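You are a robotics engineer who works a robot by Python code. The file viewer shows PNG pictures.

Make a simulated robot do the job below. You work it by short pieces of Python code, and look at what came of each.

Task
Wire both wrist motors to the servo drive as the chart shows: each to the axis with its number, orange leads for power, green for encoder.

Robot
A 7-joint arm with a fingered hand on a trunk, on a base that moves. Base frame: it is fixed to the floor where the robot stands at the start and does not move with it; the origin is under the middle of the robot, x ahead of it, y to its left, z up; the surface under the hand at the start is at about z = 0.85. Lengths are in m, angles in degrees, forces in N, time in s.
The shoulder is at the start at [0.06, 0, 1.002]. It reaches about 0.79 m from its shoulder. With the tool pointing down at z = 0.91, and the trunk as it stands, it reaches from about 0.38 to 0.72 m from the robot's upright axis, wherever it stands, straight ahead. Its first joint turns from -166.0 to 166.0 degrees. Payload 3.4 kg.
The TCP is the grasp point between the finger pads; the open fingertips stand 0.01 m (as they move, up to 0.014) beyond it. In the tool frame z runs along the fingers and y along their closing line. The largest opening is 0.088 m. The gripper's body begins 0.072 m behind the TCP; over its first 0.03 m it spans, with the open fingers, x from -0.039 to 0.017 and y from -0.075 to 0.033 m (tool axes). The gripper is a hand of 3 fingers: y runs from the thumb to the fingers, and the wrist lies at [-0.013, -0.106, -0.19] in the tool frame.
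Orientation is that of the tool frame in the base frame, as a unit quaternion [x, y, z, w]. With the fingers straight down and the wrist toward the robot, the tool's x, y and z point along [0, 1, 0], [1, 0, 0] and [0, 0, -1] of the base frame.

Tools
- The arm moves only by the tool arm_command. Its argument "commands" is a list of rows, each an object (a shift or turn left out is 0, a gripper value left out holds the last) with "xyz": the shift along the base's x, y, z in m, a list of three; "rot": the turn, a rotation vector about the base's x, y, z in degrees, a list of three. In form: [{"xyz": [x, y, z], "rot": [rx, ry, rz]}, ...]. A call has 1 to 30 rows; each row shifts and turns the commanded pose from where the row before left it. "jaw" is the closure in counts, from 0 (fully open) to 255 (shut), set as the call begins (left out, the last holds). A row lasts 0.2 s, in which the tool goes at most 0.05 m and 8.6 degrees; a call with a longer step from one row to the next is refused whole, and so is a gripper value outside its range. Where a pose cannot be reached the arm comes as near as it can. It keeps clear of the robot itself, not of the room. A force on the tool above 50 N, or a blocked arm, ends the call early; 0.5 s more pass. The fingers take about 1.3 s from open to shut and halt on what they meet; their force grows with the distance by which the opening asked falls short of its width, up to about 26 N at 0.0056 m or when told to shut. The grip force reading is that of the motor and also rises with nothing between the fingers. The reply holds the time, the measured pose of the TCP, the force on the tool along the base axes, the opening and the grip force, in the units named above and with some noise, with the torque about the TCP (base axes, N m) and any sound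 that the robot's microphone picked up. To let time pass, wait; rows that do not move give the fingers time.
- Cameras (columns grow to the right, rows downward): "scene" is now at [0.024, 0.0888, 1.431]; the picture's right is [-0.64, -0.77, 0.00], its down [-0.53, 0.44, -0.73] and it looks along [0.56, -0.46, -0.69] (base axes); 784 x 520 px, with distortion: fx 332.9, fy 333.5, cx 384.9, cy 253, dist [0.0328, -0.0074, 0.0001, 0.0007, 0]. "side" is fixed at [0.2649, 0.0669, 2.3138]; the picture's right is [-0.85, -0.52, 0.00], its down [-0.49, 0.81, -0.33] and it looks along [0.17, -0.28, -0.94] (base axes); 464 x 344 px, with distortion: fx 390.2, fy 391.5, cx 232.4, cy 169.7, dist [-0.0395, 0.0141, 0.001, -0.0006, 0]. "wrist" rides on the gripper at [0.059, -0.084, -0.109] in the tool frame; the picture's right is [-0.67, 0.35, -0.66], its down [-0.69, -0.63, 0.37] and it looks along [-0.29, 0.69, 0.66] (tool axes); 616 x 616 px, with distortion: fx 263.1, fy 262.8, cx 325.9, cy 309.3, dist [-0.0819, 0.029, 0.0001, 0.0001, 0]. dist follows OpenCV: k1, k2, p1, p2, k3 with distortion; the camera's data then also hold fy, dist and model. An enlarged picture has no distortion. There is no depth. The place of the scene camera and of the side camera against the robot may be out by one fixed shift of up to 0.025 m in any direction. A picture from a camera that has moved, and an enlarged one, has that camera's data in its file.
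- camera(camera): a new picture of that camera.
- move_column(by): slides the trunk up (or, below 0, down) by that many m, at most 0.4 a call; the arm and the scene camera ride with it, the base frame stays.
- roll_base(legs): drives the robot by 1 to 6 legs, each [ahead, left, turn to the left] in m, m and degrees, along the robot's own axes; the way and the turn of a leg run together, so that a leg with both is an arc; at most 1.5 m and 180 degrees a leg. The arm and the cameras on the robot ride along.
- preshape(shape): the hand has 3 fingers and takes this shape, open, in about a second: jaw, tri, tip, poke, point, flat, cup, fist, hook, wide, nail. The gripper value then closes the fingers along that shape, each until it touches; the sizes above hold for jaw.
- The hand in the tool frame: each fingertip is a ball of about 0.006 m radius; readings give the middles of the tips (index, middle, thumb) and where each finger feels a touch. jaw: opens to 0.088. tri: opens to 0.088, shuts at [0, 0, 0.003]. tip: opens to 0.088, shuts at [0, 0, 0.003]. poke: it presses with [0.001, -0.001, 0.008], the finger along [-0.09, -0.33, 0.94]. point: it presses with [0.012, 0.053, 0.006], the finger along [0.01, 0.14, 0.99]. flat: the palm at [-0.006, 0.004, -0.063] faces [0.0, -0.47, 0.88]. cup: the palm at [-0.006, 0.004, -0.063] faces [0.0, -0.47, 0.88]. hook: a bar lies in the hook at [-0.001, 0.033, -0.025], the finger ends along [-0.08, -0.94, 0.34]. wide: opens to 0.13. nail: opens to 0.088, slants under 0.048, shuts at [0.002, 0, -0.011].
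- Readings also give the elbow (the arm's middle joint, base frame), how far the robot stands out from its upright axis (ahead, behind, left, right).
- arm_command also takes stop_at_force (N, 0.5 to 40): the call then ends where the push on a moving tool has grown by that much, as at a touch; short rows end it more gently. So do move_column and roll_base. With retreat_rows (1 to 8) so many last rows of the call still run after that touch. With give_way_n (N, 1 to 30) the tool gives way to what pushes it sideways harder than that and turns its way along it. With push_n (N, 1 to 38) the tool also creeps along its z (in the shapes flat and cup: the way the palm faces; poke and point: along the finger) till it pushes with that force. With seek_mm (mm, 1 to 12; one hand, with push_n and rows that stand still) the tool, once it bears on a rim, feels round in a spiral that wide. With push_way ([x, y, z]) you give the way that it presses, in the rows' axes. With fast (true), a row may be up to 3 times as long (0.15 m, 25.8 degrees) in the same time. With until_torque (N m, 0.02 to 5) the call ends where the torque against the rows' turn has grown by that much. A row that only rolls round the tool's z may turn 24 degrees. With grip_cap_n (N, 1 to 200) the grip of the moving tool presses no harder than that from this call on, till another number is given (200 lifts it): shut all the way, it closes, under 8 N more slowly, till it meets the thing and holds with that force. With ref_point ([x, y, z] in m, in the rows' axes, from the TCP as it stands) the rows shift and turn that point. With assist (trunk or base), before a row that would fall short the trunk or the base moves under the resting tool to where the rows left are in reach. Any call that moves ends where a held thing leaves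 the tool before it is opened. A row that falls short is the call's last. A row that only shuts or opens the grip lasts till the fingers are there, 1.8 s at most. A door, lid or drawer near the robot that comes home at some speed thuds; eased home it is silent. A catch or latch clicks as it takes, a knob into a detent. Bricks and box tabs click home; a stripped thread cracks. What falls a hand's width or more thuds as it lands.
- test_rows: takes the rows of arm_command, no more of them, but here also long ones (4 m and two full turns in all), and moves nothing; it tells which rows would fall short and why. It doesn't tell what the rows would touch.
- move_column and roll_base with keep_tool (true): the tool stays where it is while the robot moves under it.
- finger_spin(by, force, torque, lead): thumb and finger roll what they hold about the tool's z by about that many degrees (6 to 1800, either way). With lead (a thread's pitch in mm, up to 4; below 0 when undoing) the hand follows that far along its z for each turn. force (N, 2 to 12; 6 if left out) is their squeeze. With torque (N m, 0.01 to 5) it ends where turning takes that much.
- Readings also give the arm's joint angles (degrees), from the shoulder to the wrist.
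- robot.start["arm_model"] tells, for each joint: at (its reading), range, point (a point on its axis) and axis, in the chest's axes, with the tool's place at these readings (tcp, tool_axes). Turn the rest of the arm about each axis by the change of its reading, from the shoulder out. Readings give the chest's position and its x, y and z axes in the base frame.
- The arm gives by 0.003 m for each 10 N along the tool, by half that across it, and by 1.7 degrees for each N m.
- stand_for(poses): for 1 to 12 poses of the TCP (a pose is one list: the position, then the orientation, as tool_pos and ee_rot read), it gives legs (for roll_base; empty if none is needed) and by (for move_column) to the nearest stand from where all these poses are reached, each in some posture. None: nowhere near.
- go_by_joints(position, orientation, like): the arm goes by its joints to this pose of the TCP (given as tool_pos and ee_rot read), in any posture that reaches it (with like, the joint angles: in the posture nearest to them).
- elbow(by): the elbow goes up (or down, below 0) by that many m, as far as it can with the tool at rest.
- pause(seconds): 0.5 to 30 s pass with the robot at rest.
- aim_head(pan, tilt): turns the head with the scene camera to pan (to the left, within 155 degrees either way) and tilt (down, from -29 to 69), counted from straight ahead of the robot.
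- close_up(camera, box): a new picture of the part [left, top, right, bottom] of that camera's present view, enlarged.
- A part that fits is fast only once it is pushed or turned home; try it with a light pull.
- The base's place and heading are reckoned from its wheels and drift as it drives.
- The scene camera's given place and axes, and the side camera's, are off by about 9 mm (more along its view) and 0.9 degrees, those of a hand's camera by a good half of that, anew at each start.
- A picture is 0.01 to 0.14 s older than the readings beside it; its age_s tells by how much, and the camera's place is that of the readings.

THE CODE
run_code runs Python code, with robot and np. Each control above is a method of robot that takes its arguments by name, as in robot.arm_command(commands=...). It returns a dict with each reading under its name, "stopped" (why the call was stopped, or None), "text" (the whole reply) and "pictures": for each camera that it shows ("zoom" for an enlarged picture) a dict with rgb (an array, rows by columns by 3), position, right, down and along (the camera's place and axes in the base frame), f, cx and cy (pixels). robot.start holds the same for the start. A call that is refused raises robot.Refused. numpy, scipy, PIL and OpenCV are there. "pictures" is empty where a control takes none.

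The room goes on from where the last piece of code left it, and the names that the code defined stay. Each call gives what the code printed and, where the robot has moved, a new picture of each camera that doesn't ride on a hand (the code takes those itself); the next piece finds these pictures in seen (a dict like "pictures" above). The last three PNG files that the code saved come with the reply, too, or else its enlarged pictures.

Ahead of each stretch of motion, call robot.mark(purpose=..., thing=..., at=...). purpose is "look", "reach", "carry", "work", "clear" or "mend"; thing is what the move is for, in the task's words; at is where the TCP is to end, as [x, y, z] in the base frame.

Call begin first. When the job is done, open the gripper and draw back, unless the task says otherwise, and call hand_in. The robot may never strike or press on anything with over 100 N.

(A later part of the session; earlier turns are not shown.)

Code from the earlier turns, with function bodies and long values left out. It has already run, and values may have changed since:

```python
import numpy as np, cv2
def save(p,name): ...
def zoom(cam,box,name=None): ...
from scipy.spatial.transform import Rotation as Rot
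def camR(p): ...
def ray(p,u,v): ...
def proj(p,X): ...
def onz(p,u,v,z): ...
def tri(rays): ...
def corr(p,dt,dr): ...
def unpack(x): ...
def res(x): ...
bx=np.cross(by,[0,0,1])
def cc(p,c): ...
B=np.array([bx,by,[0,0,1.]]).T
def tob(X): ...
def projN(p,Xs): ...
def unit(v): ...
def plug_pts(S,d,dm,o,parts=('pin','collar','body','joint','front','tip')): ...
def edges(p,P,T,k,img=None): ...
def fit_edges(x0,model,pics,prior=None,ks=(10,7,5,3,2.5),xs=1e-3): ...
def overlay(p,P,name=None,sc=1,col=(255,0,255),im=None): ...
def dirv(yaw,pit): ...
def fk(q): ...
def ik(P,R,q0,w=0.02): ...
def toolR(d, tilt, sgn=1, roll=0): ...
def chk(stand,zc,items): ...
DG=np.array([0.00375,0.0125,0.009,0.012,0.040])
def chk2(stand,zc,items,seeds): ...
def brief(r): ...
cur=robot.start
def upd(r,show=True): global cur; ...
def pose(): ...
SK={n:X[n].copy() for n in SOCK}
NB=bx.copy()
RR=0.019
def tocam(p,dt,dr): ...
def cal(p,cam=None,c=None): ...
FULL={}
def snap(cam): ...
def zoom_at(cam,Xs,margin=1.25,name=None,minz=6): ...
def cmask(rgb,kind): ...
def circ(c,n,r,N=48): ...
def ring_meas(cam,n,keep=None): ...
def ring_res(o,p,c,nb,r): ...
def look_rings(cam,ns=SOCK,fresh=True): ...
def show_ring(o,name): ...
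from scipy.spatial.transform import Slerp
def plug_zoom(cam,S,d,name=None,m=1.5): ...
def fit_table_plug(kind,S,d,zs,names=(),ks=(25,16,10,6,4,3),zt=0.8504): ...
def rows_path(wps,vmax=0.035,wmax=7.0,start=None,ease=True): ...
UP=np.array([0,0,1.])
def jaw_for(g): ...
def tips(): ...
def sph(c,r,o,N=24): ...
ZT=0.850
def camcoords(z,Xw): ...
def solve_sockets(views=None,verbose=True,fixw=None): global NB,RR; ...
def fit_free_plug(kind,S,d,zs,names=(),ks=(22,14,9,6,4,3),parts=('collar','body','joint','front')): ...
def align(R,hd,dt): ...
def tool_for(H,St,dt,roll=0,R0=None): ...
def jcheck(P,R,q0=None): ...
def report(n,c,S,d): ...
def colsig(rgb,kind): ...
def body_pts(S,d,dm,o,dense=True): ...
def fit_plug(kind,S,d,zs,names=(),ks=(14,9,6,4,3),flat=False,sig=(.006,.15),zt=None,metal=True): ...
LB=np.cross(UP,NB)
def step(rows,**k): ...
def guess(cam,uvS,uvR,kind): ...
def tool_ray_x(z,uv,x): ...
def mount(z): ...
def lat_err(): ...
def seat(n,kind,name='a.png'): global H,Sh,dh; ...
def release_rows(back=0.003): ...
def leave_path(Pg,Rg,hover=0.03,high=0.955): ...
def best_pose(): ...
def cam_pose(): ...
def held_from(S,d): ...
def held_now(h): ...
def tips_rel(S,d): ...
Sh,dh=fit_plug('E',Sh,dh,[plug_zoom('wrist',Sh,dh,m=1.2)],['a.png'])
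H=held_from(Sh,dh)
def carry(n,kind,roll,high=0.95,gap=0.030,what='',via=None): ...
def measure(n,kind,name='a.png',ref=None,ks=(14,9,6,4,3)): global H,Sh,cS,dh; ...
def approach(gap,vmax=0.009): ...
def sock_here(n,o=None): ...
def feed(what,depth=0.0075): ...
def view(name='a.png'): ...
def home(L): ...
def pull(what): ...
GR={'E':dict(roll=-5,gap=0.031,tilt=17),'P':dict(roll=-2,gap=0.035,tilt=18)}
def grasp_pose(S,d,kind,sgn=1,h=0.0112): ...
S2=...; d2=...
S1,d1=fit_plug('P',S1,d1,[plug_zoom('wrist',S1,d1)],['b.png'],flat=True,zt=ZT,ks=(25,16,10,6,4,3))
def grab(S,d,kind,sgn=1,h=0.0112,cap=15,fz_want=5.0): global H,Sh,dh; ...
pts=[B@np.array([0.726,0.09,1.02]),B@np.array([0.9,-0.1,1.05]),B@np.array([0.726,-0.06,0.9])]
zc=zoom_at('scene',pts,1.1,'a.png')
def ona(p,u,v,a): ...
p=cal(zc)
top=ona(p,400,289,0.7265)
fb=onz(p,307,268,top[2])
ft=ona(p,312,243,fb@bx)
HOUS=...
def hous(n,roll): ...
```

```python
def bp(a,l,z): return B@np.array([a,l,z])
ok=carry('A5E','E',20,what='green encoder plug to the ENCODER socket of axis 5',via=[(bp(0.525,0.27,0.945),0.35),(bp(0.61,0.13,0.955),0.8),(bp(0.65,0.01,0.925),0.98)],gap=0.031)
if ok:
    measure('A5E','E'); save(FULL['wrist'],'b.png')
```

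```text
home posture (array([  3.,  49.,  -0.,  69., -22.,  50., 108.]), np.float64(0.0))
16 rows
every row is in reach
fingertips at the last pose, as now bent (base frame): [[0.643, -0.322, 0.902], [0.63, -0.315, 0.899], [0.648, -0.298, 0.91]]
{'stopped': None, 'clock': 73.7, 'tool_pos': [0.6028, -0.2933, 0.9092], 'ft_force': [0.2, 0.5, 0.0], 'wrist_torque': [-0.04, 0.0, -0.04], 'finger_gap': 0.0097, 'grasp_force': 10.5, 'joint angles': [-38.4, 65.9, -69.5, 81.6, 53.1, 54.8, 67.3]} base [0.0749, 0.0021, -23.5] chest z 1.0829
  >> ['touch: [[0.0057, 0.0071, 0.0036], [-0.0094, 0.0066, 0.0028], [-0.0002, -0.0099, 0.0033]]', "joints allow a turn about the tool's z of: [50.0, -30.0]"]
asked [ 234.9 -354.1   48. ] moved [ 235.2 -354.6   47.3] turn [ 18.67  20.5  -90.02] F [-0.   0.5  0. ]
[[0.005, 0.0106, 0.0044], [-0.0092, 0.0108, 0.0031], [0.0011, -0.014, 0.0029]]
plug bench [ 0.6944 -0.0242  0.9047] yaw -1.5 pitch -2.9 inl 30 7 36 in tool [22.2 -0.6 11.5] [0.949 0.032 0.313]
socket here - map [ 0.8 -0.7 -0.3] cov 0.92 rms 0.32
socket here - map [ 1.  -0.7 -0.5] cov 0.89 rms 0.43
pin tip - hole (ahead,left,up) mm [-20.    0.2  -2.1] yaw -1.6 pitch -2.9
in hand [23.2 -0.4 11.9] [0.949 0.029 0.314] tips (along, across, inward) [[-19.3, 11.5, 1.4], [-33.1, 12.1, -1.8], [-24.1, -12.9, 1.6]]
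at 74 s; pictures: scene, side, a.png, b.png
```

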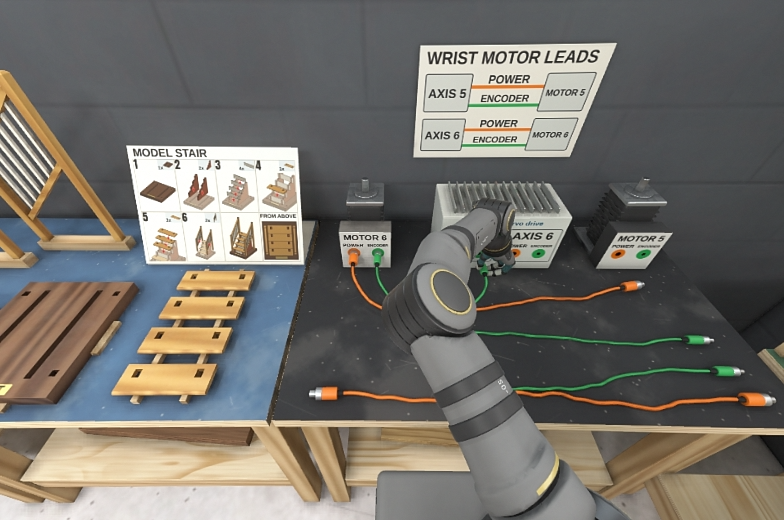

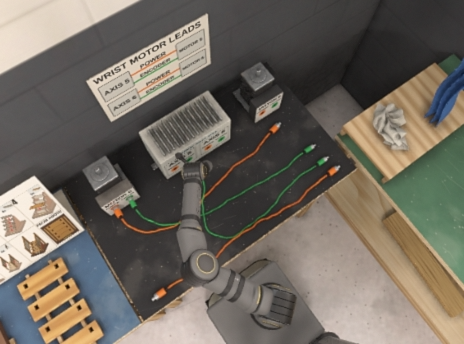

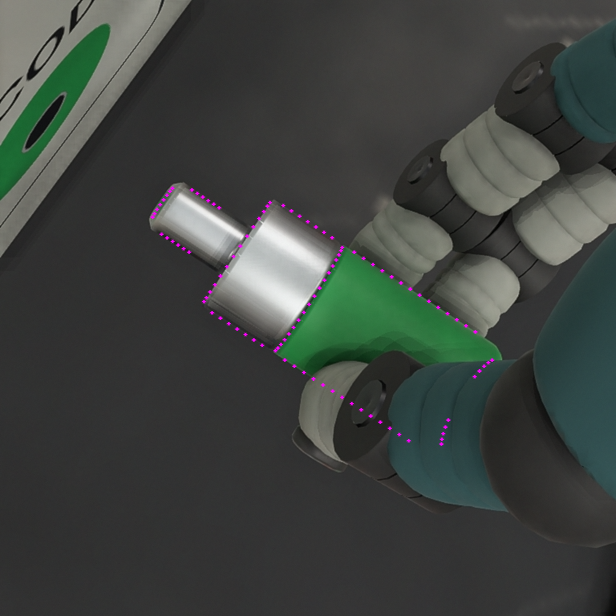

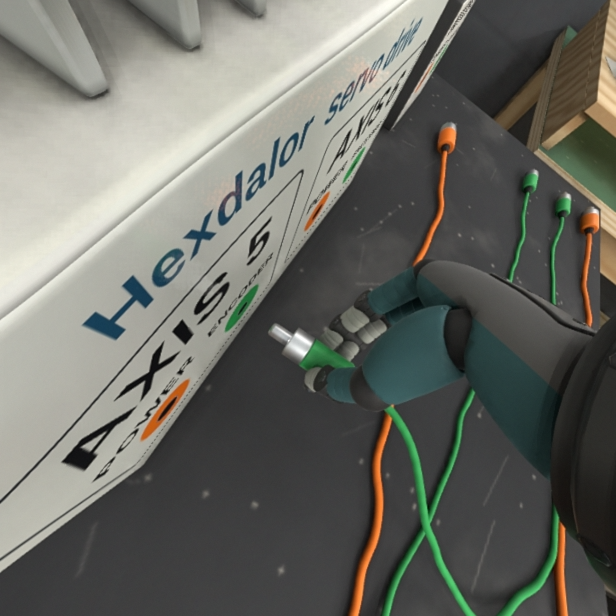

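```python
cFar=cS.copy()
r=approach(0.004); measure('A5E','E'); print('vs far reading',(tob(cS-cFar)*1000).round(1))
```

```text
{'stopped': None, 'clock': 75.1, 'tool_pos': [0.6156, -0.3005, 0.9078], 'ft_force': [-0.4, 0.5, -0.2], 'wrist_torque': [-0.01, 0.0, 0.03], 'finger_gap': 0.01, 'grasp_force': 10.6, 'joint angles': [-37.0, 66.8, -69.0, 79.6, 55.4, 52.6, 65.8]} base [0.0749, 0.0021, -23.5] chest z 1.0812
  >> ['touch: [[0.0052, 0.0069, 0.0037], [-0.0096, 0.0066, 0.0035], [-0.0003, -0.0091, 0.0024]]', "joints allow a turn about the tool's z of: [50.0, -30.0]"]
asked [15.8 -1.2  0.1] moved [14.6 -1.4 -1.4] turn [-0.14 -2.66  1.58] F [-0.6  0.3 -0.2]
plug bench [ 0.7105 -0.0249  0.9057] yaw 0.5 pitch 0.0 inl 30 8 36 in tool [23.9 -1.  10.9] [0.95  0.023 0.312]
socket here - map [ 0.9 -1.1  0.2] cov 0.84 rms 0.15
socket here - map [ 0.7 -1.2  0.7] cov 0.89 rms 0.12
pin tip - hole (ahead,left,up) mm [-3.8  0.4 -1.2] yaw 0.4 pitch 0.0
in hand [23.2 -0.4 11.9] [0.951 0.023 0.309] tips (along, across, inward) [[-19.4, 11.4, 1.5], [-33.3, 12.0, -1.7], [-24.1, -13.1, 1.7]]
vs far reading [-0.1 -0.5  0.8]
at 75 s; pictures: scene, side, a.png
```

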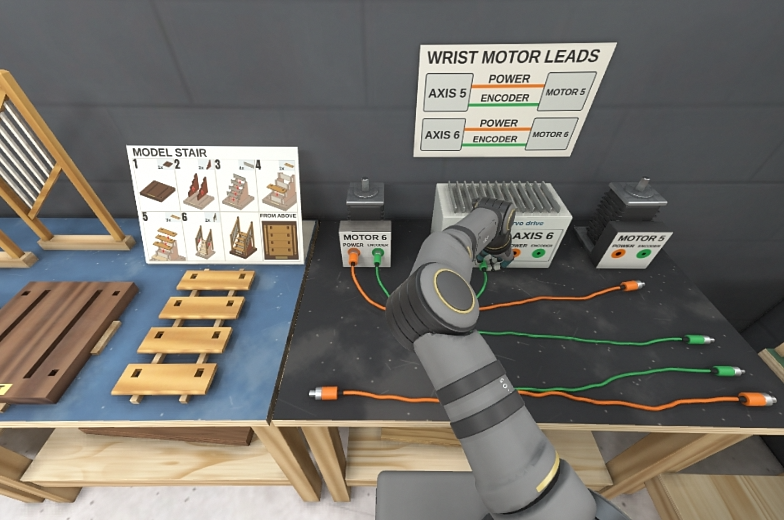

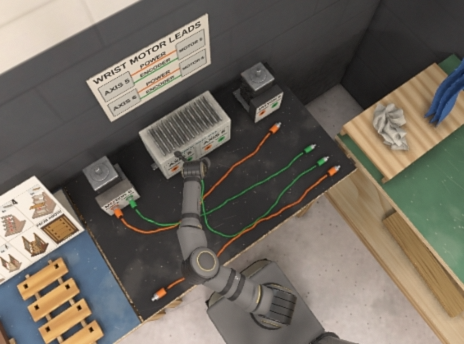

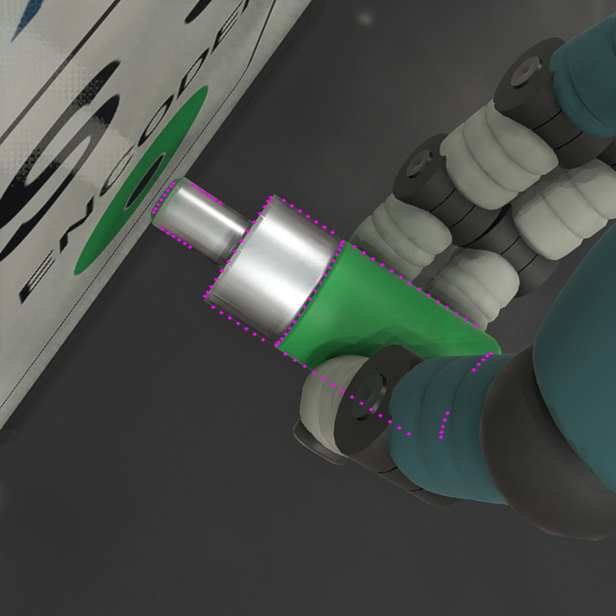

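```python
def pin_depth():
    # how far the pin's tip is past the face, from the camera's advance since the last measurement
    S,d=held_now(H); return (S+d*0.0125-cS)@NB
r=feed('push the green plug into the ENCODER socket of axis 5'); view(); print('depth',round(pin_depth()*1000,1))
```

```text
{'stopped': "stopped in row 7: the force on the tool changed by as much as was asked; the commanded pose now lies on the row's line, as far along as the tool got", 'clock': 77.3, 'tool_pos': [0.6242, -0.3058, 0.9082], 'ft_force': [-0.7, 0.0, -0.6], 'wrist_torque': [-0.02, -0.01, 0.01], 'finger_gap': 0.0103, 'grasp_force': 14.9, 'joint angles': [-35.2, 67.7, -68.7, 76.4, 55.0, 53.7, 67.0]} base [0.0749, 0.0021, -23.5] chest z 1.0812
  >> ['touch: [[0.0047, 0.0075, 0.0041], [-0.009, 0.0063, 0.0024], [0.0006, -0.0102, 0.0028]]', "joints allow a turn about the tool's z of: [40.0, -30.0]", "stopped in row 7: the force on the tool changed by as much as was asked; the commanded pose now lies on the row's line, as far along as the tool got"]
asked [11.3 -0.4  1.2] moved [10.  -1.4  0.4] turn [0.09 0.13 0.04] F [-0.6 -0.3 -0.6]
depth 3.2
at 78 s; pictures: scene, side, a.png
```

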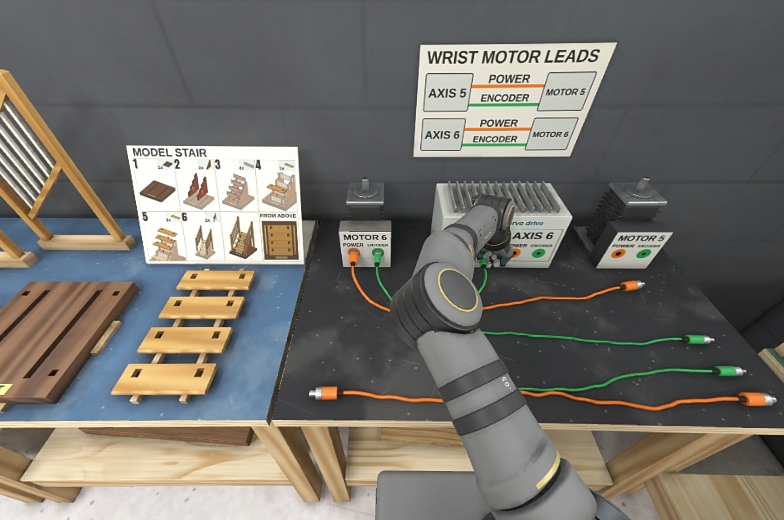

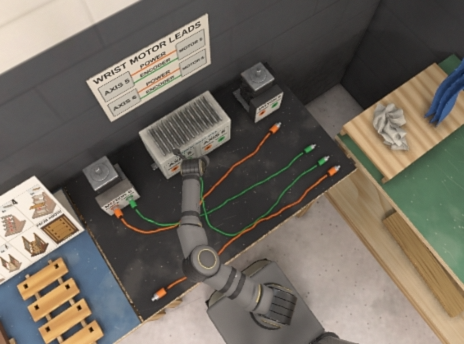

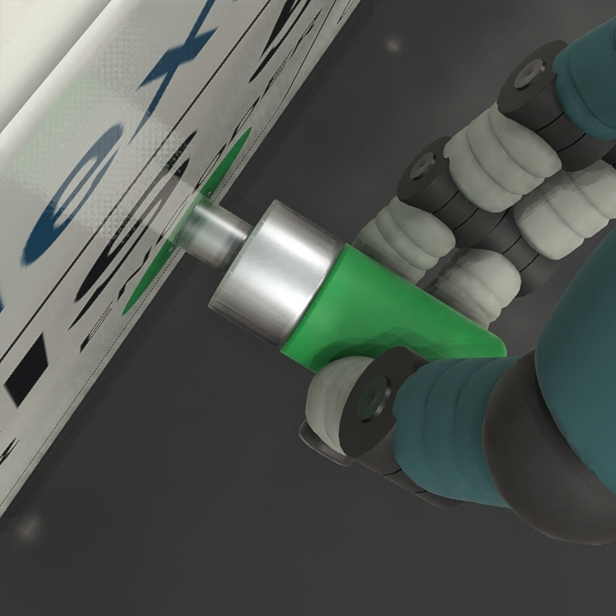

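```python
def pull(what):
    f=-(np.array(cur['ft_force'])@NB); L=(max(f,0)+4.0)*0.00052
    robot.mark(purpose='work',thing=what,at=(pose()[0]-NB*L).tolist())
    r=step([{'xyz':(-NB*L/4).tolist()}]*4+[{}]); view('b.png'); return r
r=home(0.016); view()
if 'snap' in r['text']: r=pull('light pull on the green plug in axis 5')
```

```text
{'stopped': "stopped in row 8: the force on the tool changed by as much as was asked; the commanded pose now lies on the row's line, as far along as the tool got", 'clock': 80.7, 'tool_pos': [0.6299, -0.3109, 0.9087], 'ft_force': [-7.6, 0.2, 1.5], 'wrist_torque': [-0.03, -0.02, -0.21], 'finger_gap': 0.0079, 'grasp_force': 22.3, 'joint angles': [-32.6, 68.8, -68.3, 72.0, 54.3, 55.4, 69.0]} base [0.0751, 0.002, -23.5] chest z 1.0823
  >> ['touch: [[0.012, 0.0045, 0.0049], [-0.0093, 0.0086, 0.0028], [-0.006, -0.0099, 0.0023]]', "joints allow a turn about the tool's z of: [40.0, -30.0]", "stopped in row 8: the force on the tool changed by as much as was asked; the commanded pose now lies on the row's line, as far along as the tool got"]
asked [16.  0.  0.] moved [ 7.3 -2.4  0.5] turn [ 0.22  0.01 -0.56] F [-7.  -2.9  1.5]
at 81 s; pictures: scene, side, a.png
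```

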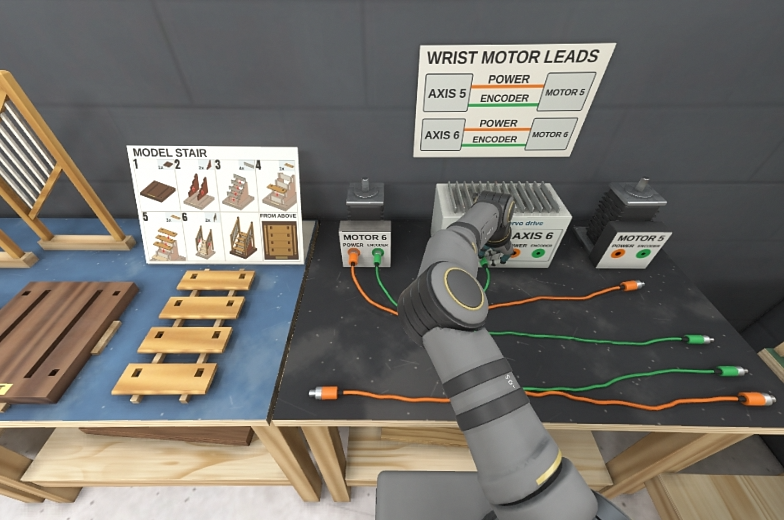

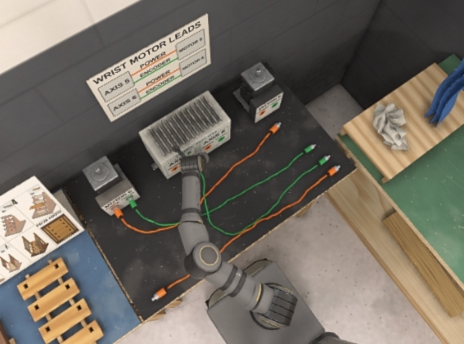

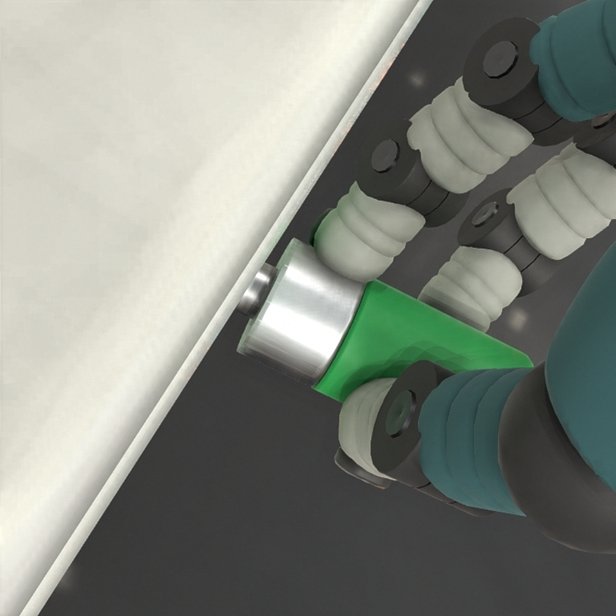

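```python
print(cur['text'])
S,d=held_now(H); zz=plug_zoom('wrist',S+d*0.005,d,m=1.2)
Sg=S-d*0.006+LB*0.002; dg=dirv(np.arctan2(d[1],d[0])+np.radians(5),0)
Sh,dh=fit_plug('E',Sg,dg,[zz],['a.png'],ks=(25,18,12,8,5,3)); report('A5E',cS,Sh,dh); tips_rel(Sh,dh)
snap('scene'); zs_=zoom_at('scene',[Sh-dh*0.06,SK['A5E'],SK['A6P']],1.2); p=cal(zs_); overlay(p,np.vstack([plug_pts(Sh,dh,DG,p['position'],('body','rear'))[0],circ(SK['A6P'],NB,RR)[0]]),'b.png');
```

```text
clock: 80.7
tool_pos: [0.6299, -0.3109, 0.9087]
ee_rot: [0.948, -0.216, 0.189, -0.138]
ft_force: [-7.6, 0.2, 1.5]
wrist_torque: [-0.03, -0.02, -0.21]
finger_gap: 0.0079
grasp_force: 22.3
shape: jaw
fingertips: [[0.0116, 0.0065, 0.0016], [-0.0092, 0.0108, 0.0031], [-0.0062, -0.013, 0.0009]]
touch: [[0.012, 0.0045, 0.0049], [-0.0093, 0.0086, 0.0028], [-0.006, -0.0099, 0.0023]]
joint angles: [-32.6, 68.8, -68.3, 72.0, 54.3, 55.4, 69.0]
elbow: [0.3829, -0.0118, 1.1639]
joints allow a turn about the tool's z of: [40.0, -30.0]
trunk travel left (down, up): [-0.554, 0.036]
robot x, y, heading: [0.0751, 0.002, -23.5]
stands out: [0.665, 0.262, 0.275, 0.279]
chest position: [0.0765, 0.0047, 1.0823]
chest axes: [[0.9168, -0.3993, 0.001], [0.3993, 0.9168, -0.0004], [-0.0007, 0.0007, 1.0]]
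head pan, tilt: [-0.1, 43.1]
stopped in row 8: the force on the tool changed by as much as was asked; the commanded pose now lies on the row's line, as far along as the tool got
plug bench [ 0.7212 -0.027   0.9058] yaw 6.8 pitch 0.3 inl 29 6 31 in tool [17.2 -2.7 10.1] [ 0.935 -0.091  0.342]
pin tip - hole (ahead,left,up) mm [ 6.8 -0.4 -1. ] yaw 6.7 pitch 0.3
in hand [15.9 -2.6 12.8] [ 0.935 -0.092  0.342] tips (along, across, inward) [[-8.7, 8.4, 9.1], [-28.1, 10.9, 0.5], [-23.8, -12.6, 3.6]]
at 81 s; pictures: a.png, b.png
```

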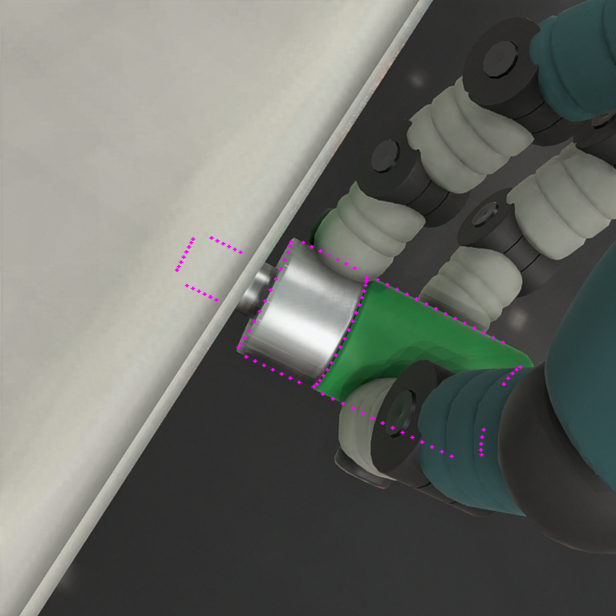

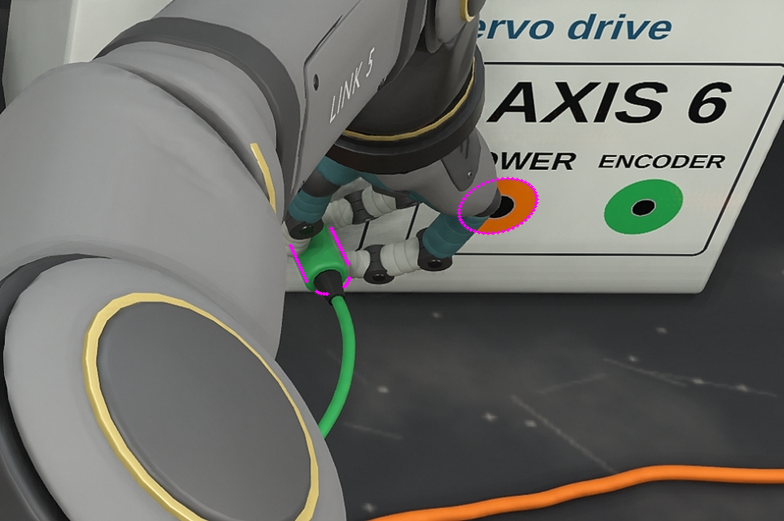

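```python
robot.mark(purpose='mend',thing='straighten the cocked green plug in axis 5 and grip it anew',at=(pose()[0]-NB*0.005).tolist())
Sprev,dprev=Sh.copy(),dh.copy()
r=step([{'xyz':(-NB*0.0015).tolist()},{'xyz':(-NB*0.001).tolist()},{}],jaw=jaw_for(0.024)); print(r['fingertips'])
snap('wrist'); zz=plug_zoom('wrist',Sprev+dprev*0.005,dprev,m=1.2)
Sh,dh=fit_plug('E',Sprev,dprev,[zz],['a.png'],ks=(25,18,12,8,5,3)); report('A5E',cS,Sh,dh); tips_rel(Sh,dh)
snap('scene'); zs_=zoom_at('scene',[Sh-dh*0.06,SK['A5E'],SK['A6P']],1.2); p=cal(zs_); overlay(p,np.vstack([plug_pts(Sh,dh,DG,p['position'],('body','rear'))[0],circ(SK['A6P'],NB,RR)[0]]),'b.png');
```

```text
{'stopped': None, 'clock': 81.9, 'tool_pos': [0.6319, -0.3095, 0.91], 'ft_force': [0.3, 0.0, 1.0], 'wrist_torque': [0.01, 0.01, 0.01], 'finger_gap': 0.0252, 'grasp_force': 0.1, 'joint angles': [-33.6, 68.4, -68.2, 73.3, 54.7, 54.3, 68.4]} base [0.075, 0.0021, -23.5] chest z 1.0813
  >> ["joints allow a turn about the tool's z of: [40.0, -30.0]"]
asked [-2.5 -0.   0. ] moved [1.3 2.1 1.3] turn [-0.21 -0.46  0.34] F [0.3 0.1 1. ]
[[0.0057, 0.0194, 0.0022], [-0.0106, 0.0179, 0.004], [-0.0011, -0.0187, 0.0023]]
plug bench [ 0.7219 -0.0273  0.9043] yaw 0.7 pitch 4.0 inl 30 6 34 in tool [16.1  0.6 11.7] [ 0.966 -0.004  0.257]
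pin tip - hole (ahead,left,up) mm [ 7.6 -2.  -1.7] yaw 0.6 pitch 4.0
in hand [15.9  0.2 11.1] [ 0.967 -0.001  0.255] tips (along, across, inward) [[-12.2, 19.2, 6.0], [-27.5, 17.7, 0.1], [-18.7, -18.9, 4.1]]
at 82 s; pictures: scene, side, a.png, b.png
```

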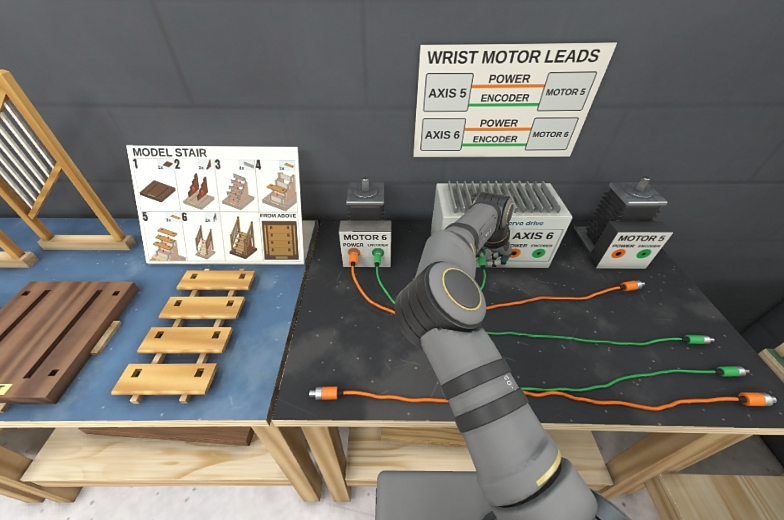

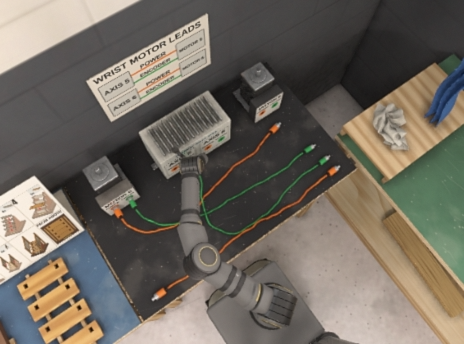

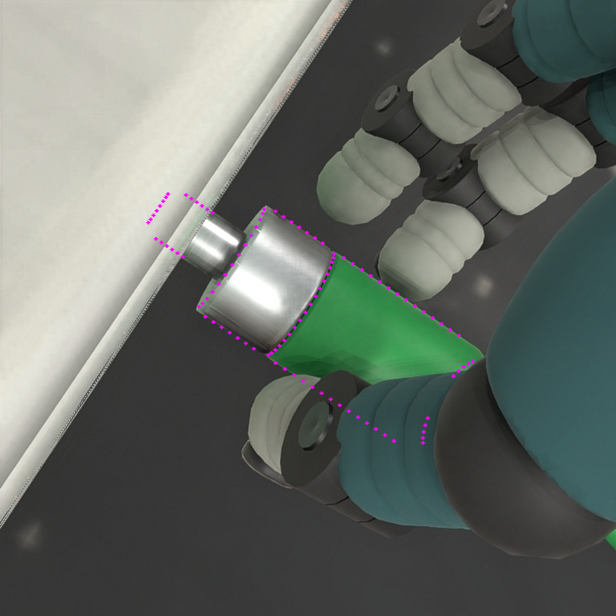

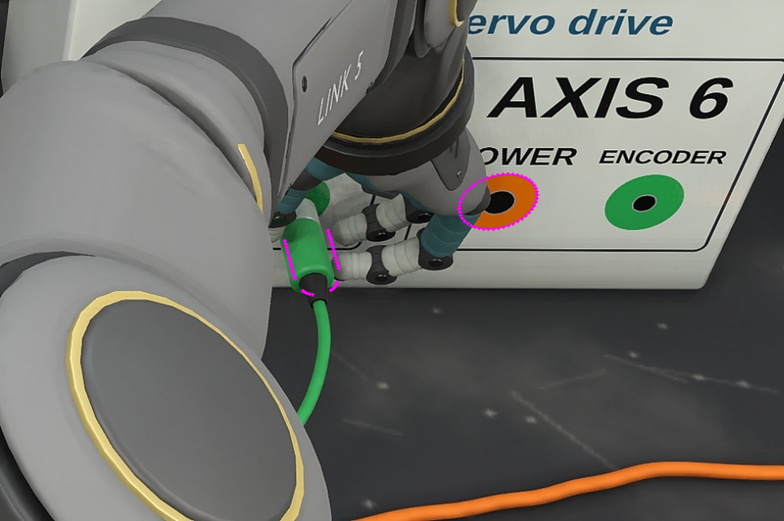

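```python
P,R=cam_pose(); ey_=R[:,1]; u_=np.cross(ey_,dh); u_*=np.sign(u_[2])
dv=-dh*0.0065-u_*0.0053+ey_*0.0012
r=step([{'xyz':(dv*0.6).tolist()},{'xyz':(dv*0.4).tolist()}])
r=step([{}]*8,jaw=255,grip_cap_n=20); print(r['fingertips'])
snap('wrist'); zz=plug_zoom('wrist',Sh+dh*0.005,dh,m=1.2)
Sh,dh=fit_plug('E',Sh,dh,[zz],['a.png'],ks=(25,18,12,8,5,3)); report('A5E',cS,Sh,dh); tips_rel(Sh,dh); H=held_from(Sh,dh)
```

```text
{'stopped': None, 'clock': 82.9, 'tool_pos': [0.6264, -0.3052, 0.9041], 'ft_force': [-0.3, 0.1, -0.2], 'wrist_torque': [0.01, 0.02, -0.02], 'finger_gap': 0.0261, 'grasp_force': 0.0, 'joint angles': [-34.7, 67.9, -67.8, 76.0, 55.0, 52.7, 67.5]} base [0.0749, 0.0021, -23.5] chest z 1.0814
  >> ["joints allow a turn about the tool's z of: [40.0, -30.0]"]
asked [-6.1  0.6 -5.8] moved [-6.8  1.7 -5.9] turn [0.07 0.01 0.15] F [-0.3 -0.  -0.2]
{'stopped': None, 'clock': 85.0, 'tool_pos': [0.6255, -0.3063, 0.9034], 'ft_force': [-1.9, -0.8, -0.3], 'wrist_torque': [-0.02, 0.03, -0.1], 'finger_gap': 0.011, 'grasp_force': 20.0, 'joint angles': [-34.7, 68.0, -67.8, 76.0, 54.9, 52.8, 67.5]} base [0.0749, 0.0021, -23.5] chest z 1.0814
  >> ['mean force: [-1.1, -0.52, 0.29]', 'touch: [[0.0079, 0.006, 0.0034], [-0.0089, 0.0049, 0.0009], [0.0011, -0.0107, 0.0015]]', "joints allow a turn about the tool's z of: [40.0, -30.0]"]
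asked [0. 0. 0.] moved [-0.4 -1.4 -0.7] turn [ 0.05  0.03 -0.24] F [-1.4 -1.5 -0.3]
[[0.0079, 0.0086, 0.0033], [-0.0094, 0.0086, 0.0028], [-0.0003, -0.0145, 0.0019]]
plug bench [ 0.7202 -0.0272  0.9053] yaw 1.6 pitch 1.2 inl 30 8 35 in tool [23.5 -1.6  6.6] [ 0.952 -0.005  0.305]
pin tip - hole (ahead,left,up) mm [ 5.8 -1.7 -1.3] yaw 1.5 pitch 1.2
in hand [24.6 -2.   8.2] [ 0.953 -0.006  0.303] tips (along, across, inward) [[-17.4, 10.5, -0.4], [-34.1, 10.4, -5.2], [-25.6, -12.6, -1.6]]
at 85 s; pictures: scene, side, a.png
```

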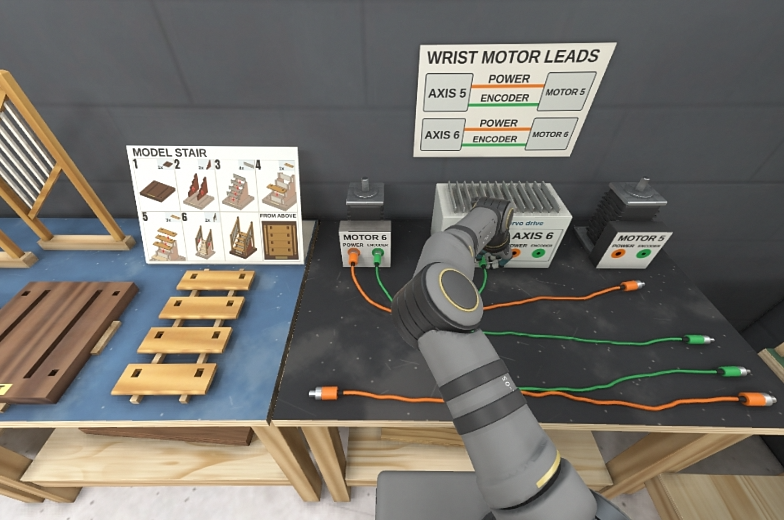

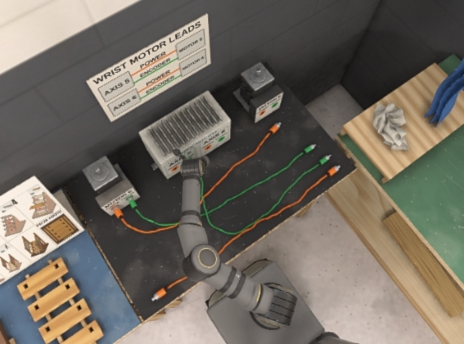

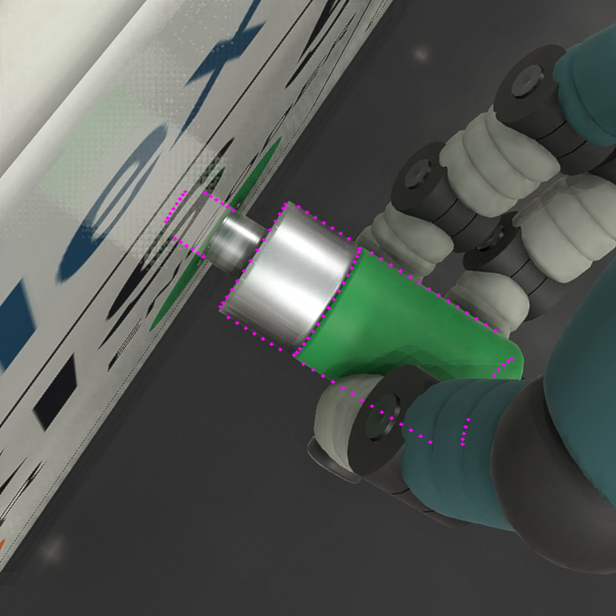

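```python
robot.mark(purpose='work',thing='push the green plug home in the ENCODER socket of axis 5',at=(pose()[0]+NB*0.009).tolist())
rows=[{'xyz':(NB*0.0005+LB*0.0003).tolist(),'rot':[0,0,-2.3]}]+[{'xyz':(NB*0.0021+LB*0.00012).tolist(),'rot':[0,0,-0.25]}]*6
r=step(rows,stop_at_force=18); print(r['fingertips']); view()
if 'snap' in r['text']: r=pull('light pull on the green plug in axis 5')
```

```text
{'stopped': None, 'clock': 87.1, 'tool_pos': [0.634, -0.3097, 0.9027], 'ft_force': [-9.5, 2.3, 1.0], 'wrist_torque': [0.05, 0.02, -0.07], 'finger_gap': 0.0097, 'grasp_force': 20.0, 'joint angles': [-32.6, 70.5, -68.4, 70.2, 53.8, 56.3, 74.3]} base [0.0749, 0.0021, -23.5] chest z 1.0805
  >> ['touch: [[0.0084, 0.0058, 0.0027], [-0.0094, 0.0051, -0.0003], [-0.0018, -0.0109, 0.0006]]', "joints allow a turn about the tool's z of: [30.0, -40.0]", 'heard: snap']
asked [13.1  1.   0. ] moved [ 9.1  0.3 -0.7] turn [ 0.18  0.43 -3.64] F [-9.6 -1.7  1. ]
[[0.0079, 0.0086, 0.0033], [-0.0102, 0.0071, 0.0031], [-0.0025, -0.0153, 0.0026]]
{'stopped': None, 'clock': 88.8, 'tool_pos': [0.6335, -0.3066, 0.9011], 'ft_force': [3.0, -0.3, -0.5], 'wrist_torque': [0.01, -0.02, 0.06], 'finger_gap': 0.0094, 'grasp_force': 20.3, 'joint angles': [-33.7, 69.8, -68.3, 72.1, 54.0, 55.2, 73.5]} base [0.075, 0.002, -23.5] chest z 1.0806
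  >> ['touch: [[0.0045, 0.0059, 0.0019], [-0.0092, 0.0043, -0.0018], [0.0024, -0.0103, 0.0013]]', "joints allow a turn about the tool's z of: [40.0, -30.0]"]
asked [-7.1 -0.   0. ] moved [-1.7  2.6 -1.6] turn [ 0.02 -0.38  0.17] F [ 2.9  0.9 -0.5]
at 89 s; pictures: scene, side, a.png, b.png
```

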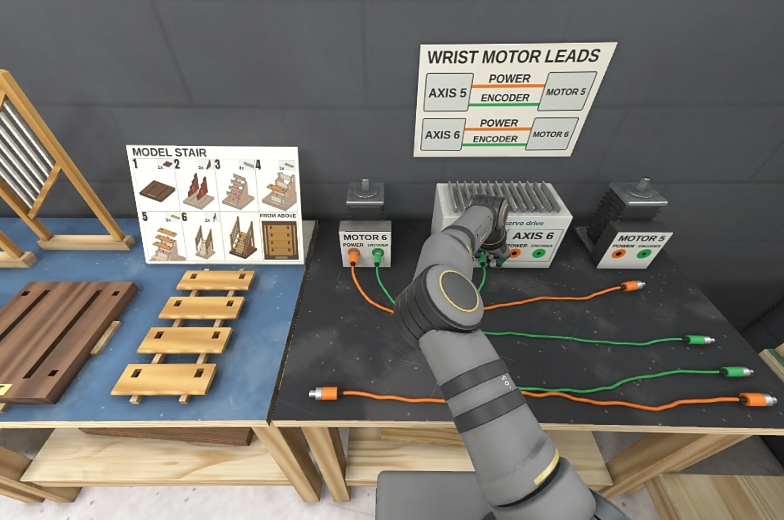

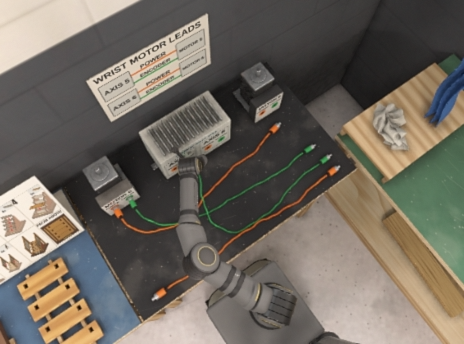

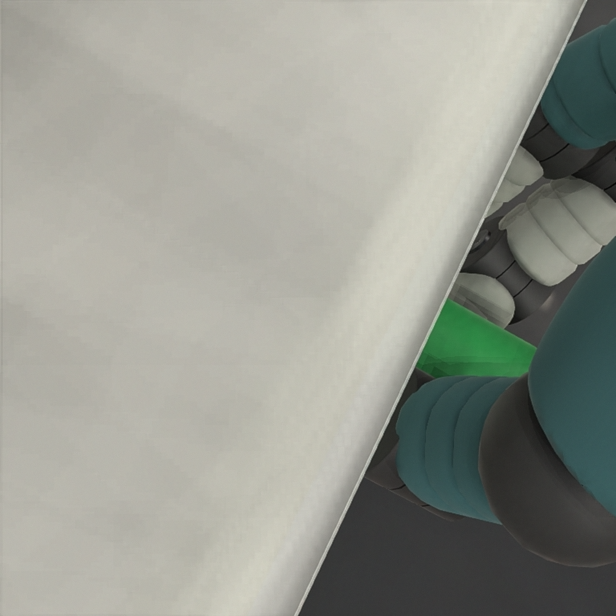

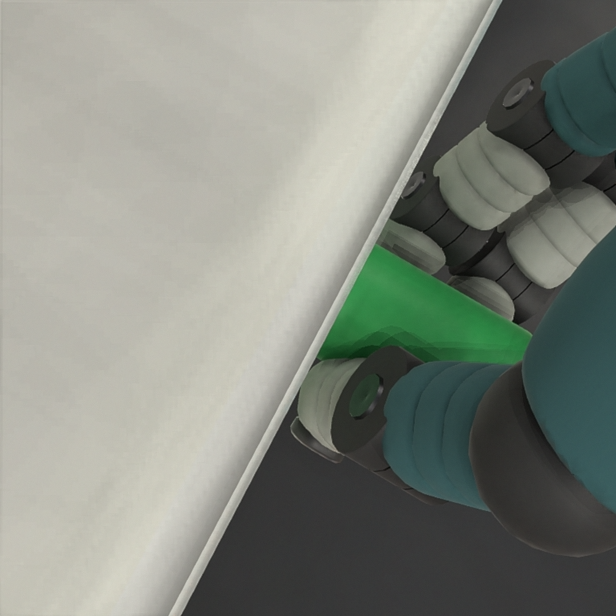

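```python
def go_next(S,d,kind,sgn,letgo,what,gap_open,high=0.955):
    Pg,Rg=grasp_pose(S,unit([d[0],d[1],0]),kind,sgn)
    rows=release_rows(0.002)+leave_path(Pg,Rg,high=high); print(len(rows))
    t=robot.test_rows(commands=rows+[{'xyz':[0,0,-0.032]}]); print(t['text'])
    if 'every row' not in t['text']: return False
    robot.mark(purpose='clear',thing=letgo,at=(pose()[0]-pose()[1][:,2]*0.035).tolist())
    r=step(rows[:2],jaw=jaw_for(gap_open))
    robot.mark(purpose='reach',thing=what,at=Pg.tolist())
    r=step(rows[2:],jaw=jaw_for(GR[kind]['gap']))
    return not r['stopped']
if go_next(S1,d1,'P',1,'let go of the green plug in axis 5','left plug of the near orange power lead',0.035):
    w=snap('wrist'); save(w,'b.png')
    S1,d1=fit_plug('P',S1,d1,[plug_zoom('wrist',S1,d1)],['a.png'],flat=True,zt=ZT,ks=(25,16,10,6,4,3))
    snap('scene'); zoom_at('scene',[SK['A5P'],SK['A6P'],SK['A5E']-NB*0.06],1.2,'c.png')
```

```text
19
every row is in reach
fingertips at the last pose, as now bent (base frame): [[0.484, 0.14, 0.861], [0.476, 0.128, 0.857], [0.462, 0.145, 0.86]]
{'stopped': None, 'clock': 89.9, 'tool_pos': [0.6336, -0.3074, 0.9045], 'ft_force': [0.6, 0.1, 0.2], 'wrist_torque': [-0.04, -0.04, -0.05], 'finger_gap': 0.0283, 'grasp_force': 0.1, 'joint angles': [-33.5, 69.9, -68.4, 71.7, 53.8, 55.5, 73.8]} base [0.0749, 0.0021, -23.5] chest z 1.0817
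  >> ["joints allow a turn about the tool's z of: [40.0, -30.0]"]
asked [2. 0. 0.] moved [ 0.4 -0.7  3.4] turn [ 0.01  0.02 -0.11] F [0.5 0.3 0.2]
{'stopped': None, 'clock': 94.1, 'tool_pos': [0.4736, 0.1373, 0.894], 'ft_force': [-0.2, -0.3, -0.9], 'wrist_torque': [-0.02, -0.01, 0.01], 'finger_gap': 0.0339, 'grasp_force': 0.0, 'joint angles': [-118.5, 23.3, -62.7, 142.8, 43.0, -9.9, 25.3]} base [0.0749, 0.0021, -23.5] chest z 1.0811
  >> ["joints allow a turn about the tool's z of: [0.0, -10.0]"]
asked [-325.5  343.5   -9.9] moved [-325.3  342.9  -10.5] turn [-18.73 -16.64  90.77] F [-0.1 -0.4 -0.9]
plug bench [0.3819 0.3442 0.8608] yaw 91.6 pitch 0.2 inl 30 17 35 in tool [16.5  2.2 40.4] [ 0.952 -0.026  0.303]
at 94 s; pictures: scene, side, b.png, a.png, c.png
```

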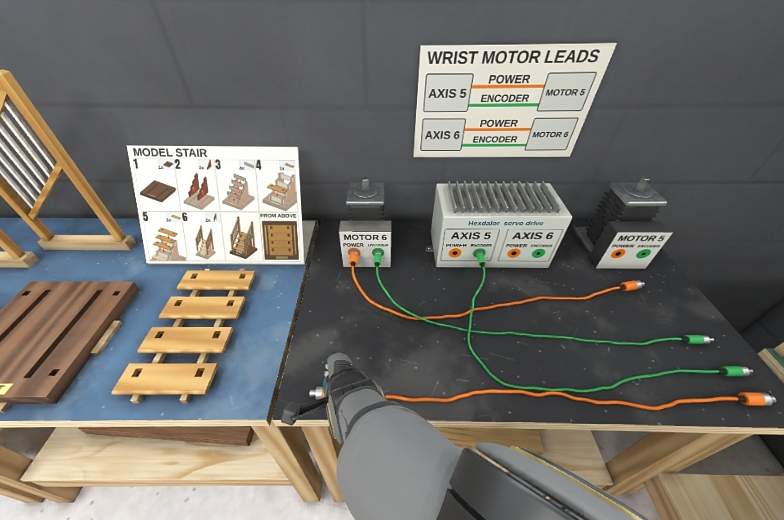

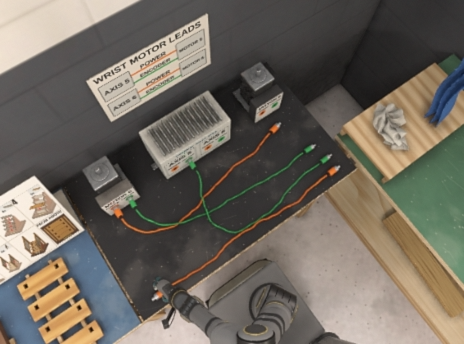

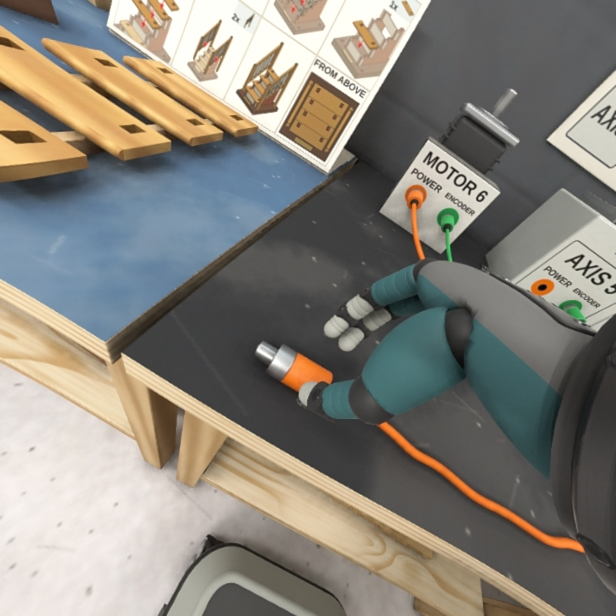

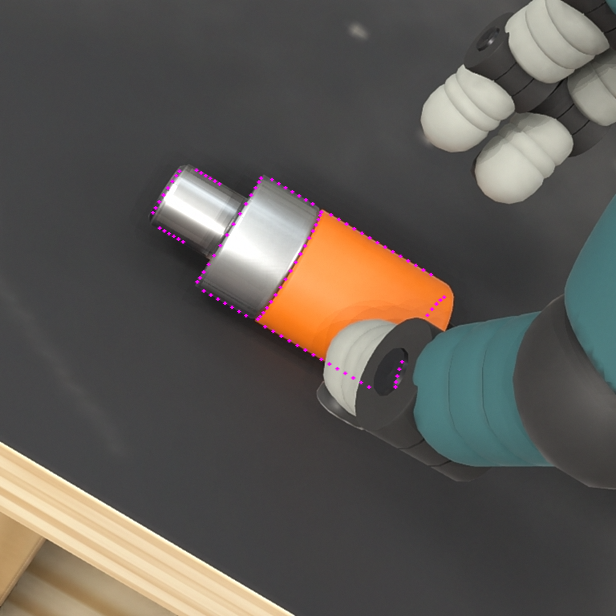

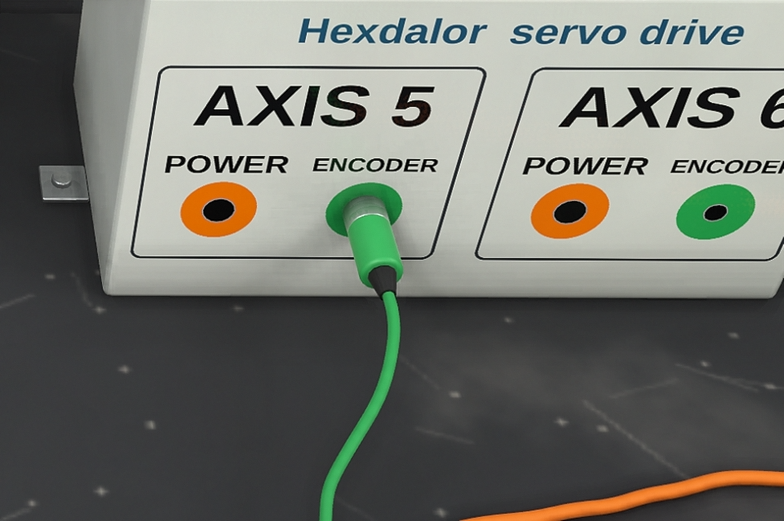

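```python
grab(S1,d1,'P',h=0.0115,cap=16,fz_want=4.0)
```

```text
{'stopped': None, 'clock': 95.3, 'tool_pos': [0.4793, 0.1386, 0.8625], 'ft_force': [-0.3, -0.2, 4.0], 'wrist_torque': [-0.08, -0.09, -0.02], 'finger_gap': 0.034, 'grasp_force': 0.1, 'joint angles': [-98.6, 26.2, -43.0, 141.0, 32.1, -16.8, 34.6]} base [0.0749, 0.0021, -23.5] chest z 1.0812
  >> ['touch: [-, [-0.0116, 0.0221, 0.0101], -]', "joints allow a turn about the tool's z of: [10.0, -300.0]"]
asked [  3.9   2.6 -32.9] moved [  4.7   3.5 -31.5] turn [-0.02  0.16  1.6 ] F [-0.2 -0.3  4. ]
tip heights [10.8  8.1  9.3]
{'stopped': None, 'clock': 97.8, 'tool_pos': [0.4791, 0.1389, 0.8624], 'ft_force': [1.3, 0.1, 3.5], 'wrist_torque': [-0.03, -0.03, 0.02], 'finger_gap': 0.0169, 'grasp_force': 16.5, 'joint angles': [-98.6, 26.1, -43.0, 141.0, 32.1, -16.8, 34.6]} base [0.0749, 0.0021, -23.5] chest z 1.0812
  >> ['mean force: [1.35, -0.4, 3.88]', 'touch: [[0.0039, 0.0087, 0.003], [-0.01, 0.0083, 0.0052], [0.0004, -0.0136, 0.0019]]', "joints allow a turn about the tool's z of: [10.0, -300.0]"]
asked [0. 0. 0.] moved [-0.3  0.2 -0.1] turn [0. 0. 0.] F [1.2 0.6 3.5]
[[0.0039, 0.0119, 0.0034], [-0.0093, 0.0119, 0.0028], [-0.0006, -0.016, 0.002]] tip heights [10.8  7.3  9.7]
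plug bench [0.3815 0.3454 0.861 ] yaw 91.0 pitch -0.6 inl 30 7 33 in tool [24.  -0.6  9.2] [0.948 0.012 0.319]
in hand [22.6 -0.7  9.3] [0.949 0.013 0.316] tips (along, across, inward) [[-19.4, 12.8, -0.3], [-32.1, 13.0, -3.9], [-24.5, -15.0, -0.4]]
at 98 s; pictures: scene, side, a.png
```

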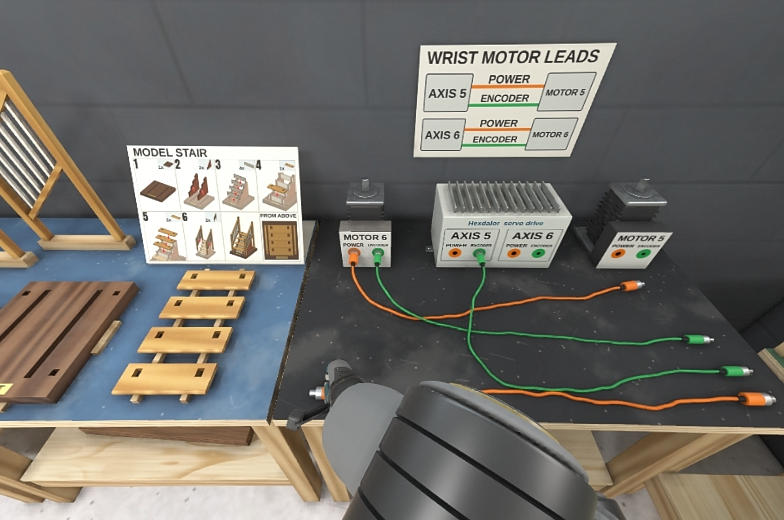

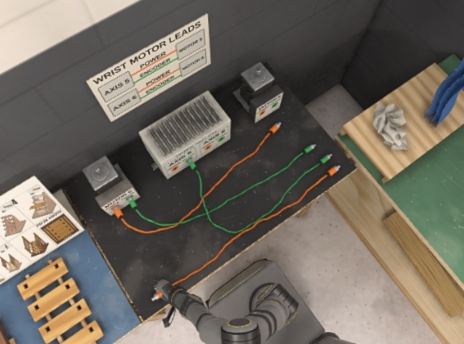

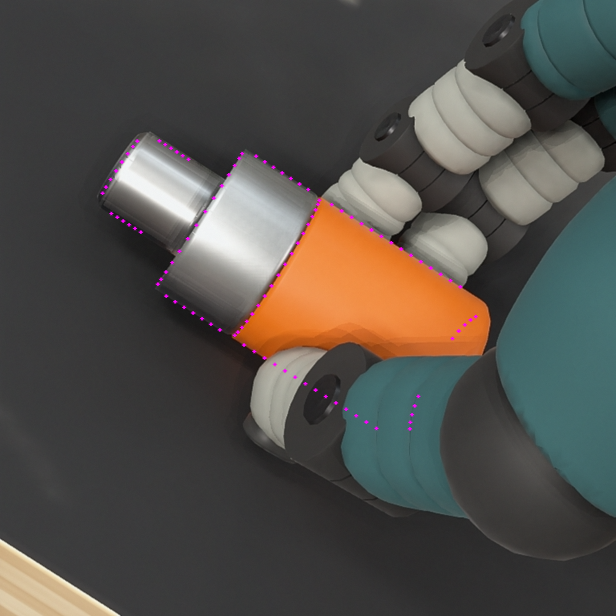

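```python
hous('A5P',13)
Pt,Rt=tool_for(H,SK['A5P']-NB*0.031,NB,13)
P,R=pose(); sl=Slerp([0,1],Rot.from_matrix([R,Rt]))
w1_=[(P+UP*0.022,sl(0.02).as_matrix()),(bp(0.50,0.315,0.95),sl(0.3).as_matrix()),(bp(0.605,0.19,0.96),sl(0.68).as_matrix())]
rows=rows_path(w1_); rows2=rows_path([(bp(0.65,0.075,0.93),sl(0.95).as_matrix()),(Pt,Rt)],start=w1_[-1])
t=robot.test_rows(commands=rows+rows2+[{'xyz':(NB*0.043).tolist()}]); print(t['text'])
if 'every row' in t['text']:
    robot.mark(purpose='carry',thing='orange power plug to the POWER socket of axis 5',at=Pt.tolist())
    r=step(rows)
```

```text
roll 13 housing (past face, above bench) [(16, 212), (16, 220), (14, 197), (13, 204), (9, 229), (9, 237), (0, 192), (-1, 200)]
every row is in reach
fingertips at the last pose, as now bent (base frame): [[0.667, -0.265, 0.902], [0.656, -0.26, 0.898], [0.674, -0.239, 0.908]]
{'stopped': None, 'clock': 101.9, 'tool_pos': [0.6306, -0.069, 0.9572], 'ft_force': [-0.1, -0.1, 0.2], 'wrist_torque': [-0.04, -0.02, -0.04], 'finger_gap': 0.0162, 'grasp_force': 10.9, 'joint angles': [-22.7, 24.7, 4.3, 102.2, 133.0, -42.1, -52.6]} base [0.0749, 0.0021, -23.5] chest z 1.0809
  >> ['touch: [[0.0043, 0.0081, 0.0035], [-0.0089, 0.0079, 0.0023], [0.0, -0.0126, 0.0021]]', "joints allow a turn about the tool's z of: [270.0, -30.0]"]
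asked [ 222.2 -129.8   97.6] moved [ 222.3 -129.5   94.8] turn [  8.57   8.04 -61.3 ] F [-0.1 -0.1  0.2]
at 102 s; pictures: scene, side
```

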